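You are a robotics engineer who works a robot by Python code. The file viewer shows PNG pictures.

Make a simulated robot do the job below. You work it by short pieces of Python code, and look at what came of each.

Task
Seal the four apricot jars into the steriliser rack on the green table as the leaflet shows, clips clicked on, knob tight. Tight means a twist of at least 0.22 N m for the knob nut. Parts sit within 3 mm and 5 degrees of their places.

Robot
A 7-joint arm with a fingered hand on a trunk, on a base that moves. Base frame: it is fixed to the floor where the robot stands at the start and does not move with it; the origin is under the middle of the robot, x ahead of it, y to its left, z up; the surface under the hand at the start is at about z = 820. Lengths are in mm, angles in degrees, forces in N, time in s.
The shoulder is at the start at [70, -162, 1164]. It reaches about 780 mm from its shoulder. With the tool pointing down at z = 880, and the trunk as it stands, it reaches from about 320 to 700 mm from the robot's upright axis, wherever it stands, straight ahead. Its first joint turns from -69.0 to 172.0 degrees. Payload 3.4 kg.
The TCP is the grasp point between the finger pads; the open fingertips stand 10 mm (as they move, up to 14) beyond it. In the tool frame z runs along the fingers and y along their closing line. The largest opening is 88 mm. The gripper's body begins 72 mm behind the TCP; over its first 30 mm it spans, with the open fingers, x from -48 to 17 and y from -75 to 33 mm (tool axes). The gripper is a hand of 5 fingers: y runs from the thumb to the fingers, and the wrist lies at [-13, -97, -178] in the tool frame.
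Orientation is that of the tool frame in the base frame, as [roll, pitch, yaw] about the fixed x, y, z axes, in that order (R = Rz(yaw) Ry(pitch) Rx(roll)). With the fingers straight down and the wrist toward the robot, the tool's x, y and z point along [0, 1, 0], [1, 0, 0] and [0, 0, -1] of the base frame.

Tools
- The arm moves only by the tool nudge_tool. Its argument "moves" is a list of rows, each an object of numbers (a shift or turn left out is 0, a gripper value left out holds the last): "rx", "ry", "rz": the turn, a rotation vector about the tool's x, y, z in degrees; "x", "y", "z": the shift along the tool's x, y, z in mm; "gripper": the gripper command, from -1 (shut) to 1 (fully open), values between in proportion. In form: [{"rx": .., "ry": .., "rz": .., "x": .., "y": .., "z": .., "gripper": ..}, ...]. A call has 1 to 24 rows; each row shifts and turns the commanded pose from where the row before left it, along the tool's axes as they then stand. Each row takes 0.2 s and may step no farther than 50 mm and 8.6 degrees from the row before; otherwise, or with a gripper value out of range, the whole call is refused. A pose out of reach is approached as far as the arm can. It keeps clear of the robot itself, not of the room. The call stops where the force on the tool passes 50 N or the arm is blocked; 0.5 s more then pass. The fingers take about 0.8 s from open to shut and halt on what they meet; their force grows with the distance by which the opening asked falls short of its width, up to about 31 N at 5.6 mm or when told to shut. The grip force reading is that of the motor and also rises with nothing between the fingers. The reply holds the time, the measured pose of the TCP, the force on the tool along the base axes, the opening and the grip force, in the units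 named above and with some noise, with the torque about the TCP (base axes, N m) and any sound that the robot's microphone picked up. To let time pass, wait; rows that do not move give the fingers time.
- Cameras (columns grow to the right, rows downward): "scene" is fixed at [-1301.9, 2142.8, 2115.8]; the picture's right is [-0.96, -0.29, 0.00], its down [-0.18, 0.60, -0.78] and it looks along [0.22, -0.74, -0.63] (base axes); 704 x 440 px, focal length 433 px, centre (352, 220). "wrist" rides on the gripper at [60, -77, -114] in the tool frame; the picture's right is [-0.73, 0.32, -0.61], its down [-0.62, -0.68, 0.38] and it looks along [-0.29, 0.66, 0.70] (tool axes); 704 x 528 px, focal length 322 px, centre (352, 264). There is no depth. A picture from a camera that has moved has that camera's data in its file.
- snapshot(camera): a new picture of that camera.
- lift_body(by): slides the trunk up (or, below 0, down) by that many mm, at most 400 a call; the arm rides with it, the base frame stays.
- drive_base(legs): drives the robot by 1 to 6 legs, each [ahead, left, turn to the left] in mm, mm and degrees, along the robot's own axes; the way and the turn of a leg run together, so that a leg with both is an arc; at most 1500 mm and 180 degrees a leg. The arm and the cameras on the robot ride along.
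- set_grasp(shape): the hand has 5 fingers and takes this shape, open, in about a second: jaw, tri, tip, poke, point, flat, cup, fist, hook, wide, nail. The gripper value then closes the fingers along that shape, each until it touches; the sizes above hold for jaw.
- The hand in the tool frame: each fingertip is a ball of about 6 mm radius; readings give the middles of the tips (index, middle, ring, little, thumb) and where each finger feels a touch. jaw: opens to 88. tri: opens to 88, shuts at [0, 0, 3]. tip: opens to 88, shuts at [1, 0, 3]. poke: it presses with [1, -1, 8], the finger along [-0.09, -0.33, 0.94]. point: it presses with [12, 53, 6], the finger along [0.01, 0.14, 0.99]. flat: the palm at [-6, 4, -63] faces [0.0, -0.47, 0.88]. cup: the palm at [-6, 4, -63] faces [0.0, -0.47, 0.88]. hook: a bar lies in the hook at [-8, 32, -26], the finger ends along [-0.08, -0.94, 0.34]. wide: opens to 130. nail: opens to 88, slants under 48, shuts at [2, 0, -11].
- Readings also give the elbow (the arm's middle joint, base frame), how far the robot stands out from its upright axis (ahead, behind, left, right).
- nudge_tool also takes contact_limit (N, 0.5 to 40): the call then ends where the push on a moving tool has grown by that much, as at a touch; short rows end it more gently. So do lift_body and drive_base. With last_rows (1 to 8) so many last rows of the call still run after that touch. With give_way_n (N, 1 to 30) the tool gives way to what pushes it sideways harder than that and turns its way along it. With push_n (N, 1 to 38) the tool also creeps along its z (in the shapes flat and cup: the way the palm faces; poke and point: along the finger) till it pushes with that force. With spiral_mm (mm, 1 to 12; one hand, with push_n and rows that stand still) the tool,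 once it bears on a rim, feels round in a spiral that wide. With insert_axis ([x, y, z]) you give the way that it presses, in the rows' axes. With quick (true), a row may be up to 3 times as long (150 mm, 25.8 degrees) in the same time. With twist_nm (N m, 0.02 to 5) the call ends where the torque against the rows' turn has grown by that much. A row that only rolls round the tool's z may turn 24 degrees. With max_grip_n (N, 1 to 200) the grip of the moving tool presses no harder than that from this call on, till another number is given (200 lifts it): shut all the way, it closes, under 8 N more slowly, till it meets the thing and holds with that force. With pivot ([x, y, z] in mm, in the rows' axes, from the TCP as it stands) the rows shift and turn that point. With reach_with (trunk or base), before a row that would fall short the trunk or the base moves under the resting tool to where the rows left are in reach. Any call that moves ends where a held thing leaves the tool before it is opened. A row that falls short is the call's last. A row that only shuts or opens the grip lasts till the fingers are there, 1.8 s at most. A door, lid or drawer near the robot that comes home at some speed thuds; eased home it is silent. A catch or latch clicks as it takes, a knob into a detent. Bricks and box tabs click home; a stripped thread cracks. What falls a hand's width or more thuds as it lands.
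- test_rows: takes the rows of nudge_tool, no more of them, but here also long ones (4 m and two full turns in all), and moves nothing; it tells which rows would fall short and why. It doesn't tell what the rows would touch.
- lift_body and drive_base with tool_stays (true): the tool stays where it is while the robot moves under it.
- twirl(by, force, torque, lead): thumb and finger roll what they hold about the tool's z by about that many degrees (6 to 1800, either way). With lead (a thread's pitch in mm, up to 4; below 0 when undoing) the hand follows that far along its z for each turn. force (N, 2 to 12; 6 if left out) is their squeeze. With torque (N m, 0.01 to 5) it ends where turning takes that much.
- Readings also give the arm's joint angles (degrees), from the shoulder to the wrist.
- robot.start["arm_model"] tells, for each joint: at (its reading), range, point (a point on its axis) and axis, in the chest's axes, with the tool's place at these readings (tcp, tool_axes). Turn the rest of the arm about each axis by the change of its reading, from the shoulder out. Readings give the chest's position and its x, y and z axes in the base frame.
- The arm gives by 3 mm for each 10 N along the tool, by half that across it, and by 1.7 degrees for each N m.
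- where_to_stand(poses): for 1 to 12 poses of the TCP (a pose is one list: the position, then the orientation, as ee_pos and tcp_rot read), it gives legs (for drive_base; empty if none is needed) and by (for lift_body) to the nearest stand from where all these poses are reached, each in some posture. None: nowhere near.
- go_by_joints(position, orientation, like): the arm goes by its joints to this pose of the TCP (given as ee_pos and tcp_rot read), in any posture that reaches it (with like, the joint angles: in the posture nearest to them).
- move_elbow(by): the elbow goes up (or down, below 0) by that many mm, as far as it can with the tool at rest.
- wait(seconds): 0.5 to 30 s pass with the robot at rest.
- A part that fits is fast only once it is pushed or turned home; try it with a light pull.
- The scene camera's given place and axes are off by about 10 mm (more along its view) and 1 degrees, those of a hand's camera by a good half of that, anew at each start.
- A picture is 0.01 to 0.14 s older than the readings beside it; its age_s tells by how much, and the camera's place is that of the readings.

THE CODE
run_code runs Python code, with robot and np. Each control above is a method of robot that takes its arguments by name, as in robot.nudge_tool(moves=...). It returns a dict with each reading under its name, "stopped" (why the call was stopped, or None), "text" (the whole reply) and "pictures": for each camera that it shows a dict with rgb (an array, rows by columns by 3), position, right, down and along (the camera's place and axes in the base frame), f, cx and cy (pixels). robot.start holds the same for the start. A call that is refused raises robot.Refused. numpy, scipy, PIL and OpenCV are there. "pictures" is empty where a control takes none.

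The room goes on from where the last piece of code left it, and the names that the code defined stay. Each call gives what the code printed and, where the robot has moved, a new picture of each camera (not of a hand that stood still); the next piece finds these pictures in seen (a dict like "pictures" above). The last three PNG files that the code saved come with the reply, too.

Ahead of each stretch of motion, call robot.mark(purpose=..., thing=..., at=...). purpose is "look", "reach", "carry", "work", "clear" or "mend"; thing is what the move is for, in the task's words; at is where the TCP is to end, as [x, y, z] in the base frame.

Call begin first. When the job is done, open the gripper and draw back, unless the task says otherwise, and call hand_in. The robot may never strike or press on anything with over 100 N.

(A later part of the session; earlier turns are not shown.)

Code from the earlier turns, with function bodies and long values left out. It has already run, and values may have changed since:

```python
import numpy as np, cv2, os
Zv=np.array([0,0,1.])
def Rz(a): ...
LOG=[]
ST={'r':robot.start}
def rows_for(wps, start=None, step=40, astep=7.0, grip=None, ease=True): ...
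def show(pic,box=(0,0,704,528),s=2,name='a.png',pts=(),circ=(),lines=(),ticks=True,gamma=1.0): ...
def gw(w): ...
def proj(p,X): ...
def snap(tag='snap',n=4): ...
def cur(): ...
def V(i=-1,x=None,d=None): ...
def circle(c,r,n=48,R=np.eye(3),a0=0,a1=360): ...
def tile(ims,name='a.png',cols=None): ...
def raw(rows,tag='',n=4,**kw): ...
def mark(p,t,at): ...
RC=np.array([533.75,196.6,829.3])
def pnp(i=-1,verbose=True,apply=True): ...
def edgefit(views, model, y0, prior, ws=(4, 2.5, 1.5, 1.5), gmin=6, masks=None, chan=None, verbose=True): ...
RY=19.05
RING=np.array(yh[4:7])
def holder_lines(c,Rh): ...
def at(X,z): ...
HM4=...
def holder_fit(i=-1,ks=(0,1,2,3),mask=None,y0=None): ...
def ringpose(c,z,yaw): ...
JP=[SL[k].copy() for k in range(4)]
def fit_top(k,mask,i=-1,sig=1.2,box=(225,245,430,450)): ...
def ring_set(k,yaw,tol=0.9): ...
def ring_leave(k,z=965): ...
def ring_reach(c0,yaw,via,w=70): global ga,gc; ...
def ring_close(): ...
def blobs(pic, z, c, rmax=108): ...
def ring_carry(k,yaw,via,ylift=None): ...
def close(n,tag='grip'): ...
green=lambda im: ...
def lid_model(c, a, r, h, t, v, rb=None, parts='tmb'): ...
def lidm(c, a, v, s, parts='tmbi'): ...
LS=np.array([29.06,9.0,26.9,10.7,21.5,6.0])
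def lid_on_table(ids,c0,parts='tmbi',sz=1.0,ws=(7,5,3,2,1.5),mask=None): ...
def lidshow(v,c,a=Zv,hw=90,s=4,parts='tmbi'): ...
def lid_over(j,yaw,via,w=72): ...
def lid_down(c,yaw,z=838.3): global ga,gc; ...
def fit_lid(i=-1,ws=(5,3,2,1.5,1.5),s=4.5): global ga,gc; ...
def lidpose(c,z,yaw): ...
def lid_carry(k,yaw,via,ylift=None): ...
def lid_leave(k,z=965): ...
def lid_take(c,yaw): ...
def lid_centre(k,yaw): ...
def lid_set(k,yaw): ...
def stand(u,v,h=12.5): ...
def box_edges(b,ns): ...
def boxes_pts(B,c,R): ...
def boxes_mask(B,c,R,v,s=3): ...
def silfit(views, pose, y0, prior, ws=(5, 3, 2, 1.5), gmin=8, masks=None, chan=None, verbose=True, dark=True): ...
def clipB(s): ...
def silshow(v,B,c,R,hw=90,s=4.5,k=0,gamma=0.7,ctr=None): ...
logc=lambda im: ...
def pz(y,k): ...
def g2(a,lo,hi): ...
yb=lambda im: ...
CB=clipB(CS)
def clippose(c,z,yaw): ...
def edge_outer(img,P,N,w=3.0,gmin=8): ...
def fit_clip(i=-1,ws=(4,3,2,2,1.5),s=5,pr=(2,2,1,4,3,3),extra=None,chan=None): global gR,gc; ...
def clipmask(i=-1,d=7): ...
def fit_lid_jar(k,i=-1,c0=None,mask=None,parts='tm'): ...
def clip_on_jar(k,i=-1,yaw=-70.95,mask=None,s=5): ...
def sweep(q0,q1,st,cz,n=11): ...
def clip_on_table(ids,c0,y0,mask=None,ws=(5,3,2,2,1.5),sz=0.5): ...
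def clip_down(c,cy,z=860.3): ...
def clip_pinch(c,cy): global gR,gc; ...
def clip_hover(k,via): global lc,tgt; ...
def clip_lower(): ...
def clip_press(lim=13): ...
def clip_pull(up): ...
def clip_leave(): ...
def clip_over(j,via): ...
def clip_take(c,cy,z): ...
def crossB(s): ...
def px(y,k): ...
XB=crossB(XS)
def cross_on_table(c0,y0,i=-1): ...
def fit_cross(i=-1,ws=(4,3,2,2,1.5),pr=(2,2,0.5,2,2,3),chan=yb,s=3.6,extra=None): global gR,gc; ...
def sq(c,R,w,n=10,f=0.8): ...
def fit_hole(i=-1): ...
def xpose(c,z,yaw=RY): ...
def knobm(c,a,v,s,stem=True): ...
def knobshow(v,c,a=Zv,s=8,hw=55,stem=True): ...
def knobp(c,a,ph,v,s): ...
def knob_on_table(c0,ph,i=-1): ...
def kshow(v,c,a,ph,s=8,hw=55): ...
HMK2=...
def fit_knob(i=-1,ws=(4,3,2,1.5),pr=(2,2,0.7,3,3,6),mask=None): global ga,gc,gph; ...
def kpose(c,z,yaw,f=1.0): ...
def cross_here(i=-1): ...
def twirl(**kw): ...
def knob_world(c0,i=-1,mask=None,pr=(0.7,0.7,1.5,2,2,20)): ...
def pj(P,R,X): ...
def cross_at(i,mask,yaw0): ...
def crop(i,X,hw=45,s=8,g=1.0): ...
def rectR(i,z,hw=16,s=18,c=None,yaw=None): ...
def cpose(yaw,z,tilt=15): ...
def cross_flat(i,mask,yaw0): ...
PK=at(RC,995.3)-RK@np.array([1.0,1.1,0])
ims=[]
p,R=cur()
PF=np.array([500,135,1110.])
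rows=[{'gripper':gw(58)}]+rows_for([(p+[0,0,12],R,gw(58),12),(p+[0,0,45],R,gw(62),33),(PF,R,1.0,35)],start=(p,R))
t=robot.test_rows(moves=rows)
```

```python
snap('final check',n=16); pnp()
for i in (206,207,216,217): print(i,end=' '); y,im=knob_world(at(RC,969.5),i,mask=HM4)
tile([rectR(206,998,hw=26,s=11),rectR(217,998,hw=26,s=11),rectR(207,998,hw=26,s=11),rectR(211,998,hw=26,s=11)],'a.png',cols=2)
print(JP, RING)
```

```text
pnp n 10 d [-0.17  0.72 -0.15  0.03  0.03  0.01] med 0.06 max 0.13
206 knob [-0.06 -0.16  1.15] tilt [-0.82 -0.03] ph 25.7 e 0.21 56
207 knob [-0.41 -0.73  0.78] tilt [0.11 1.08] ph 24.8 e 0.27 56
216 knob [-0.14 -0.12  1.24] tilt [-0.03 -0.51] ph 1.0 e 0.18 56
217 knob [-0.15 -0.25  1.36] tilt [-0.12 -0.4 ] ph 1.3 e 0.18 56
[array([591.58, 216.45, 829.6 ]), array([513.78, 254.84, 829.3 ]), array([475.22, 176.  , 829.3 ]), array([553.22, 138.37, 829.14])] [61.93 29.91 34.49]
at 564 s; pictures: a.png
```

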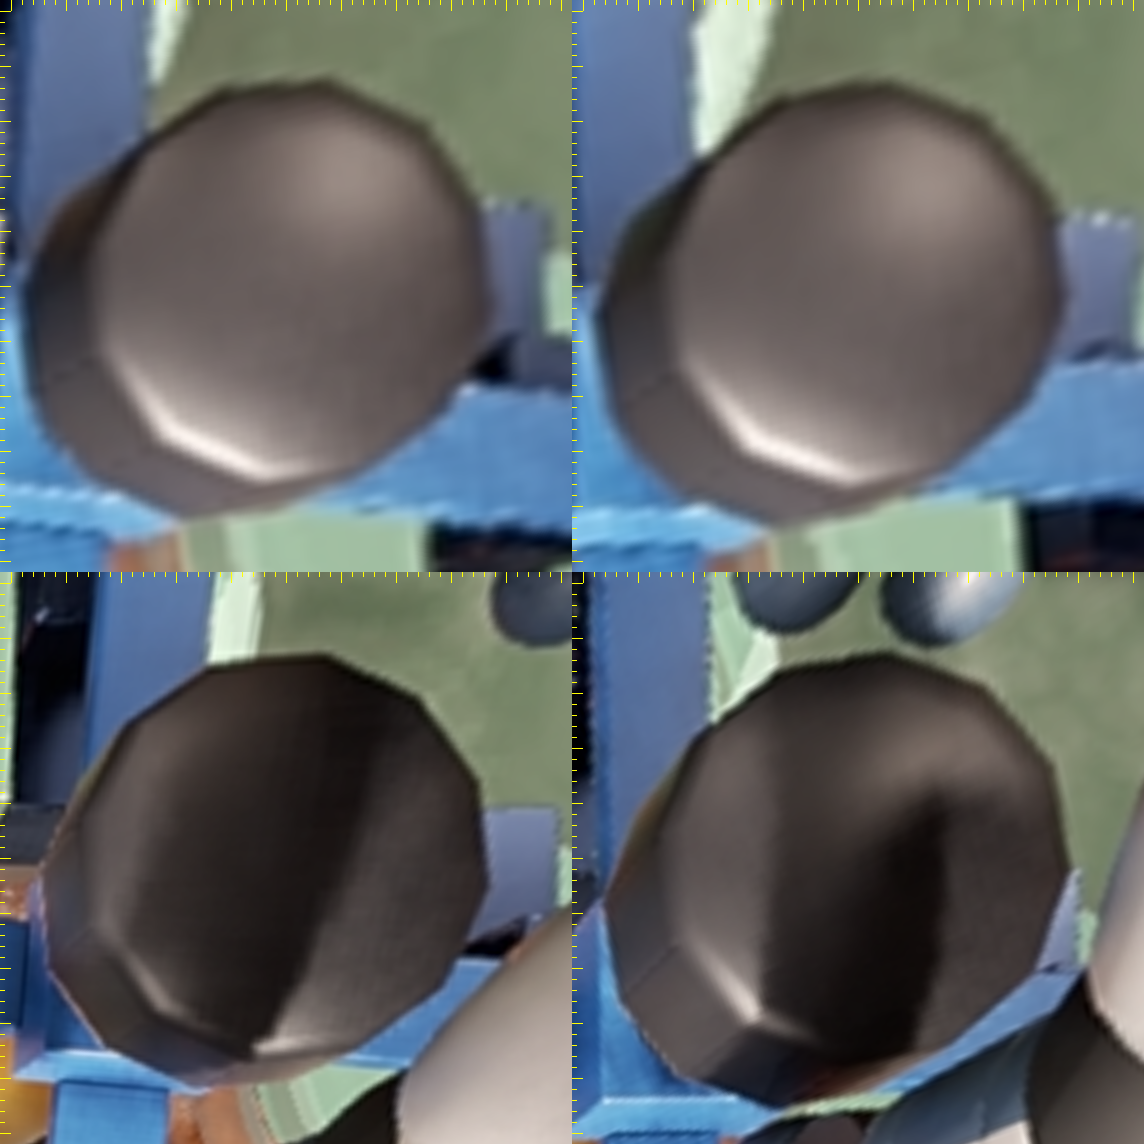

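```python
r=robot.wait(seconds=3); ST['r']=r; snap('rest',n=12); pnp()
y,im=knob_world(at(RC,969.5),mask=HM4); yc=cross_flat(-1,HM4,19.8)
def occl(i,yawc):
    m=boxes_mask(XB,at(RC,956.2),Rz(yawc),V(i),1)
    for k in range(4): m=m|boxes_mask(CB,at(JP[k],918),Rz(-71.3),V(i),1)
    km=np.zeros((528,704),np.uint8); X=np.vstack([circle(at(RC,970+z),r_,24,np.eye(3)) for z,r_ in ((0,9.5),(16,19),(29,19))]); cv2.fillConvexPoly(km,cv2.convexHull(proj(V(i),X).astype(np.int32)),1)
    return cv2.dilate(m|km,np.ones((5,5),np.uint8))|HM4
out=[]
for i,yawc in ((206,14.15),(len(LOG)-1,19.85)):
    print('--',i); mk=occl(i,yawc); lines=[]
    for k in range(4):
        yl=fit_lid_jar(k,i,mask=mk); nom=at(RC,0)+61.9*Rz(RY+90*k)[:,0]; print('   vs nominal',k,(yl-nom)[:2].round(2))
        lines.append(circle(yl+[0,0,LS[1]],LS[0],48,np.eye(3)))
    jm=mk.copy()
    for k in range(4):
        t_=np.zeros((528,704),np.uint8); X=np.vstack([circle(at(JP[k],z),r_,24,np.eye(3)) for z,r_ in ((866,28),(905,28),(936,29))]); cv2.fillConvexPoly(t_,cv2.convexHull(proj(V(i),X).astype(np.int32)),1); jm|=t_
    yh=holder_fit(i,mask=jm); print('holder',yh)
    out.append(show(V(i),(130,250,390,490),s=3,name=None,ticks=False,lines=lines+holder_lines(yh[:3],Rz(yh[3]))[:8]))
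tile(out,'a.png')
```

```text
pnp n 10 d [-0.26  0.53 -0.54  0.01  0.04 -0.01] med 0.06 max 0.11
knob [-0.25  0.12  0.9 ] tilt [ 0.34 -0.88] ph 0.4 e 0.20 56
fit [533.78, 196.49, 956.08, 19.87] sd [0.1, 0.13, 0.24, 0.05] n 148 med 0.27
-- 206
fit [590.61, 216.6, 926.24] sd [0.36, 0.21, 0.29] n 20 med 0.16
lid [590.61 216.6  926.24] [-0.97  0.15 -0.06]
   vs nominal 0 [-1.65 -0.2 ]
fit [513.21, 254.43, 926.27] sd [0.15, 0.23, 0.3] n 28 med 0.24
lid [513.21 254.43 926.27] [-0.57 -0.41 -0.03]
   vs nominal 1 [-0.34 -0.68]
fit [475.29, 174.96, 926.36] sd [0.12, 0.12, 0.29] n 45 med 0.4
lid [475.29 174.96 926.36] [ 0.08 -1.04  0.06]
   vs nominal 2 [ 0.05 -1.44]
fit [552.75, 136.95, 926.32] sd [0.15, 0.14, 0.3] n 36 med 0.32
lid [552.75 136.95 926.32] [-0.47 -1.42  0.02]
   vs nominal 3 [-1.2  -1.14]
fit [533.32, 196.04, 862.91, 18.69] sd [0.11, 0.1, 0.45, 0.08] n 93 med 0.34
holder [533.32 196.04 862.91  18.69]
-- 218
fit [590.54, 217.79, 926.25] sd [0.29, 0.2, 0.29] n 24 med 0.18
lid [590.54 217.79 926.25] [-1.04  1.34 -0.05]
   vs nominal 0 [-1.72  0.98]
fit [513.16, 254.15, 926.23] sd [0.15, 0.24, 0.29] n 37 med 0.17
lid [513.16 254.15 926.23] [-0.62 -0.69 -0.07]
   vs nominal 1 [-0.38 -0.96]
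fit [476.25, 176.36, 926.37] sd [0.08, 0.11, 0.28] n 42 med 0.11
lid [476.25 176.36 926.37] [1.04 0.36 0.07]
   vs nominal 2 [ 1.01 -0.03]
fit [551.67, 138.28, 926.29] sd [0.17, 0.16, 0.3] n 36 med 0.8
lid [551.67 138.28 926.29] [-1.55 -0.09 -0.01]
   vs nominal 3 [-2.28  0.19]
fit [533.26, 195.74, 862.91, 20.52] sd [0.1, 0.1, 0.42, 0.07] n 92 med 0.26
holder [533.26 195.74 862.91  20.52]
at 567 s; pictures: scene, wrist, a.png
```

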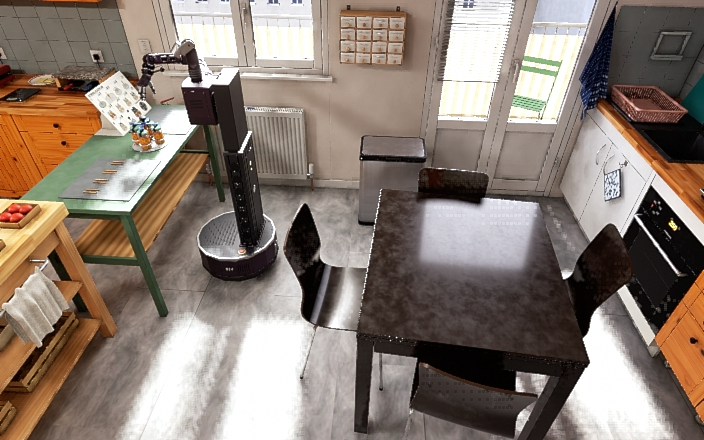

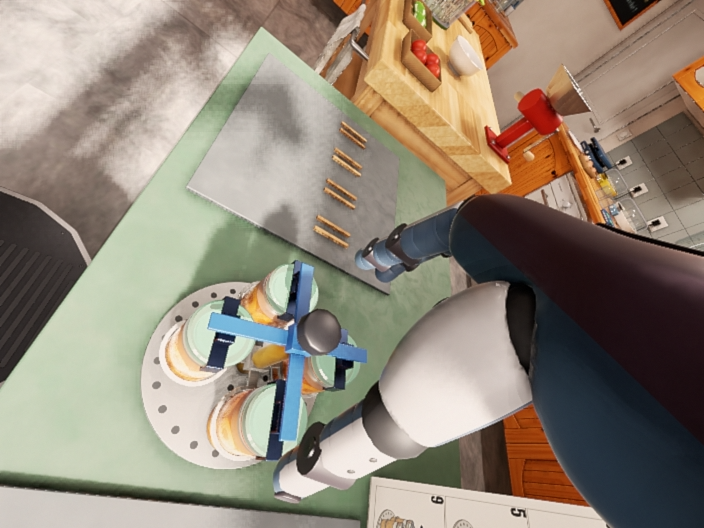

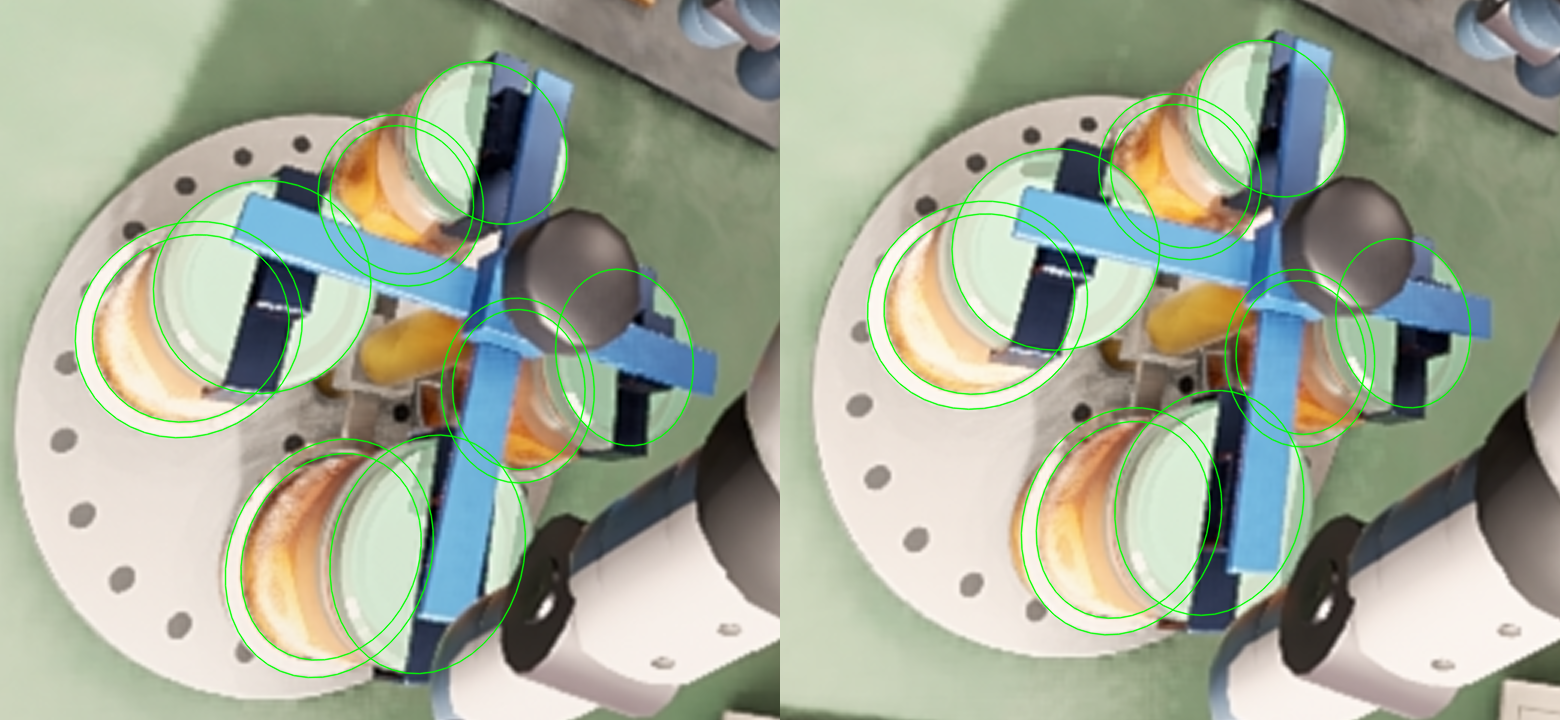

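```python
i=len(LOG)-1
def lid_best(k,i,mk):
    best=None
    for dx in (-1.5,0,1.5):
        for dy in (-1.5,0,1.5):
            c0=at(JP[k],926.3)+[dx,dy,0]; f_=lambda y,v:lidm(y,Zv,v,LS,'tm')
            y=edgefit([V(i)],f_,c0,[1.5,1.5,0.3],chan=green,gmin=2.5,ws=(2.5,2,1.5),masks=[mk],verbose=False)
            X=f_(y,V(i))[0]; Q,N,o=ST['obs'][0]; e=np.abs(((proj(V(i),X)-Q)*N).sum(1)[o]); sc=(e<0.4).sum()
            if best is None or sc>best[0]: best=(sc,y,o.sum(),np.median(e))
    return best
ims=[]
for i,yawc in ((206,14.15),(len(LOG)-1,19.85)):
    mk=occl(i,yawc); print('--',i)
    for k in range(4):
        sc,yl,n,e=lid_best(k,i,mk); nom=at(RC,0)+61.9*Rz(RY+90*k)[:,0]; print(k,'inliers',sc,'of',n,'med %.2f'%e,'vs nominal',(yl-nom)[:2].round(2),'z %.1f'%yl[2])
    for k in (2,3):
        nom=at(RC,0)+61.9*Rz(RY+90*k)[:,0]; im=rectR(i,926.3+LS[1],hw=38,s=7,c=nom); cv2.circle(im,(266,266),int(round(LS[0]*7)),(255,0,255),1,cv2.LINE_AA); ims.append(im)
for k in range(4): clip_on_jar(k,mask=HM4|cv2.dilate(boxes_mask(XB,at(RC,956.2),Rz(19.85),V(-1),1),np.ones((3,3),np.uint8)))
tile(ims,'a.png',cols=2)
```

```text
-- 206
0 inliers 19 of 20 med 0.20 vs nominal [-1.57 -0.29] z 926.3
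1 inliers 22 of 30 med 0.23 vs nominal [-0.38 -0.72] z 926.3
2 inliers 35 of 41 med 0.16 vs nominal [1.23 1.01] z 926.4
3 inliers 32 of 38 med 0.16 vs nominal [ 1.78 -0.33] z 926.3
-- 218
0 inliers 22 of 25 med 0.20 vs nominal [-1.5   0.88] z 926.2
1 inliers 30 of 36 med 0.20 vs nominal [-0.36 -1.06] z 926.3
2 inliers 37 of 42 med 0.11 vs nominal [ 1.01 -0.03] z 926.4
3 inliers 34 of 38 med 0.14 vs nominal [ 1.85 -0.48] z 926.3
fit [591.64, 216.8, 918.67, -71.62, 0.65, -0.13] sd [0.38, 0.27, 0.49, 0.3, 0.66, 0.33] n 152 med 0.23
clip on jar 0 [0.06 0.35 0.67] yaw -71.6 tilt [ 0.65 -0.13]
fit [513.18, 254.33, 919.17, -72.64, 1.37, -0.06] sd [0.23, 0.45, 0.67, 0.22, 0.53, 0.51] n 127 med 0.22
clip on jar 1 [-0.6  -0.51  1.17] yaw -72.6 tilt [ 1.37 -0.06]
fit [475.77, 175.91, 917.9, -71.74, 0.05, -0.46] sd [0.15, 0.17, 0.41, 0.15, 0.41, 0.38] n 165 med 0.22
clip on jar 2 [ 0.55 -0.1  -0.1 ] yaw -71.7 tilt [ 0.05 -0.46]
fit [555.22, 137.42, 917.79, -70.95, 0.78, -1.38] sd [0.29, 0.12, 0.46, 0.23, 0.7, 0.28] n 121 med 0.21
clip on jar 3 [ 2.   -0.96 -0.21] yaw -71.0 tilt [ 0.78 -1.38]
at 567 s; pictures: a.png
```

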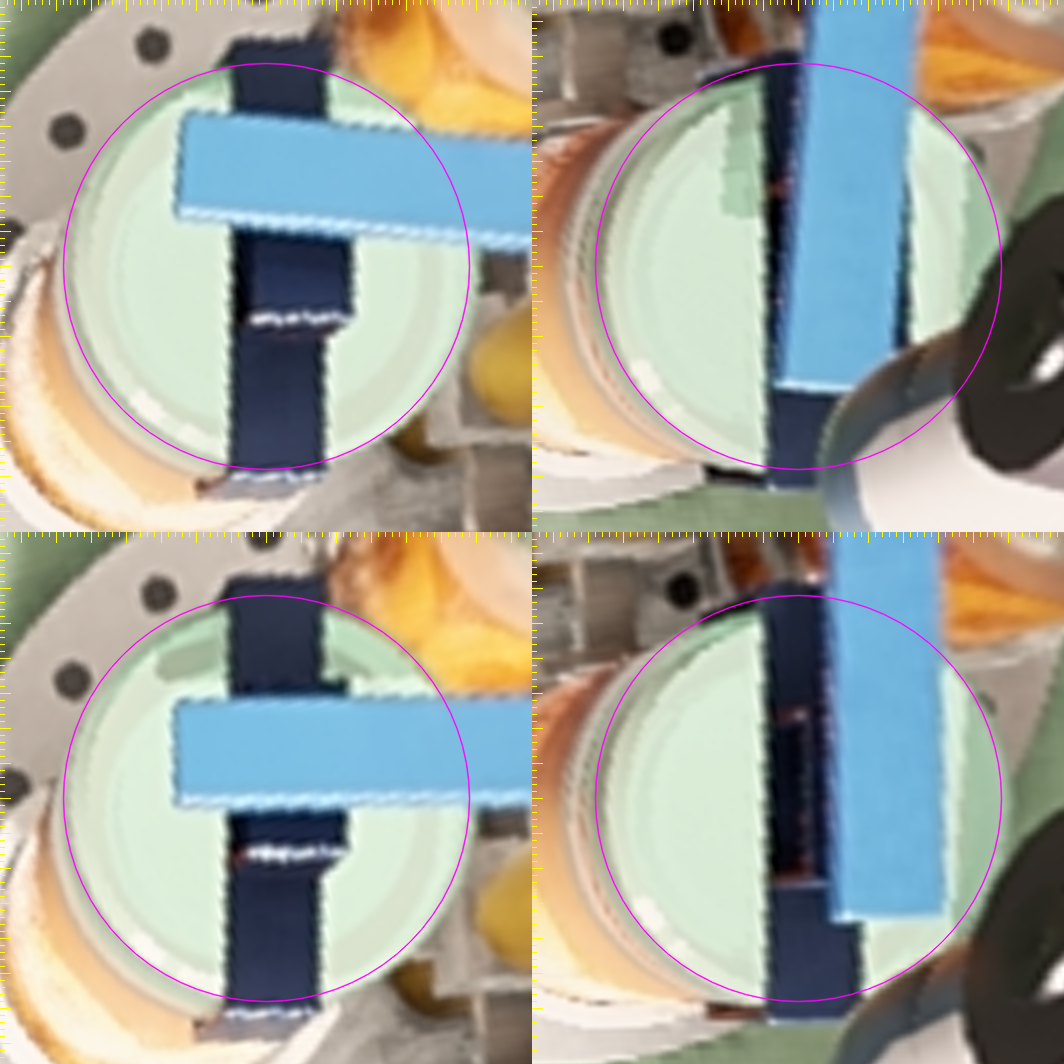

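Request:
hand_in()

```text
Handed in.
```

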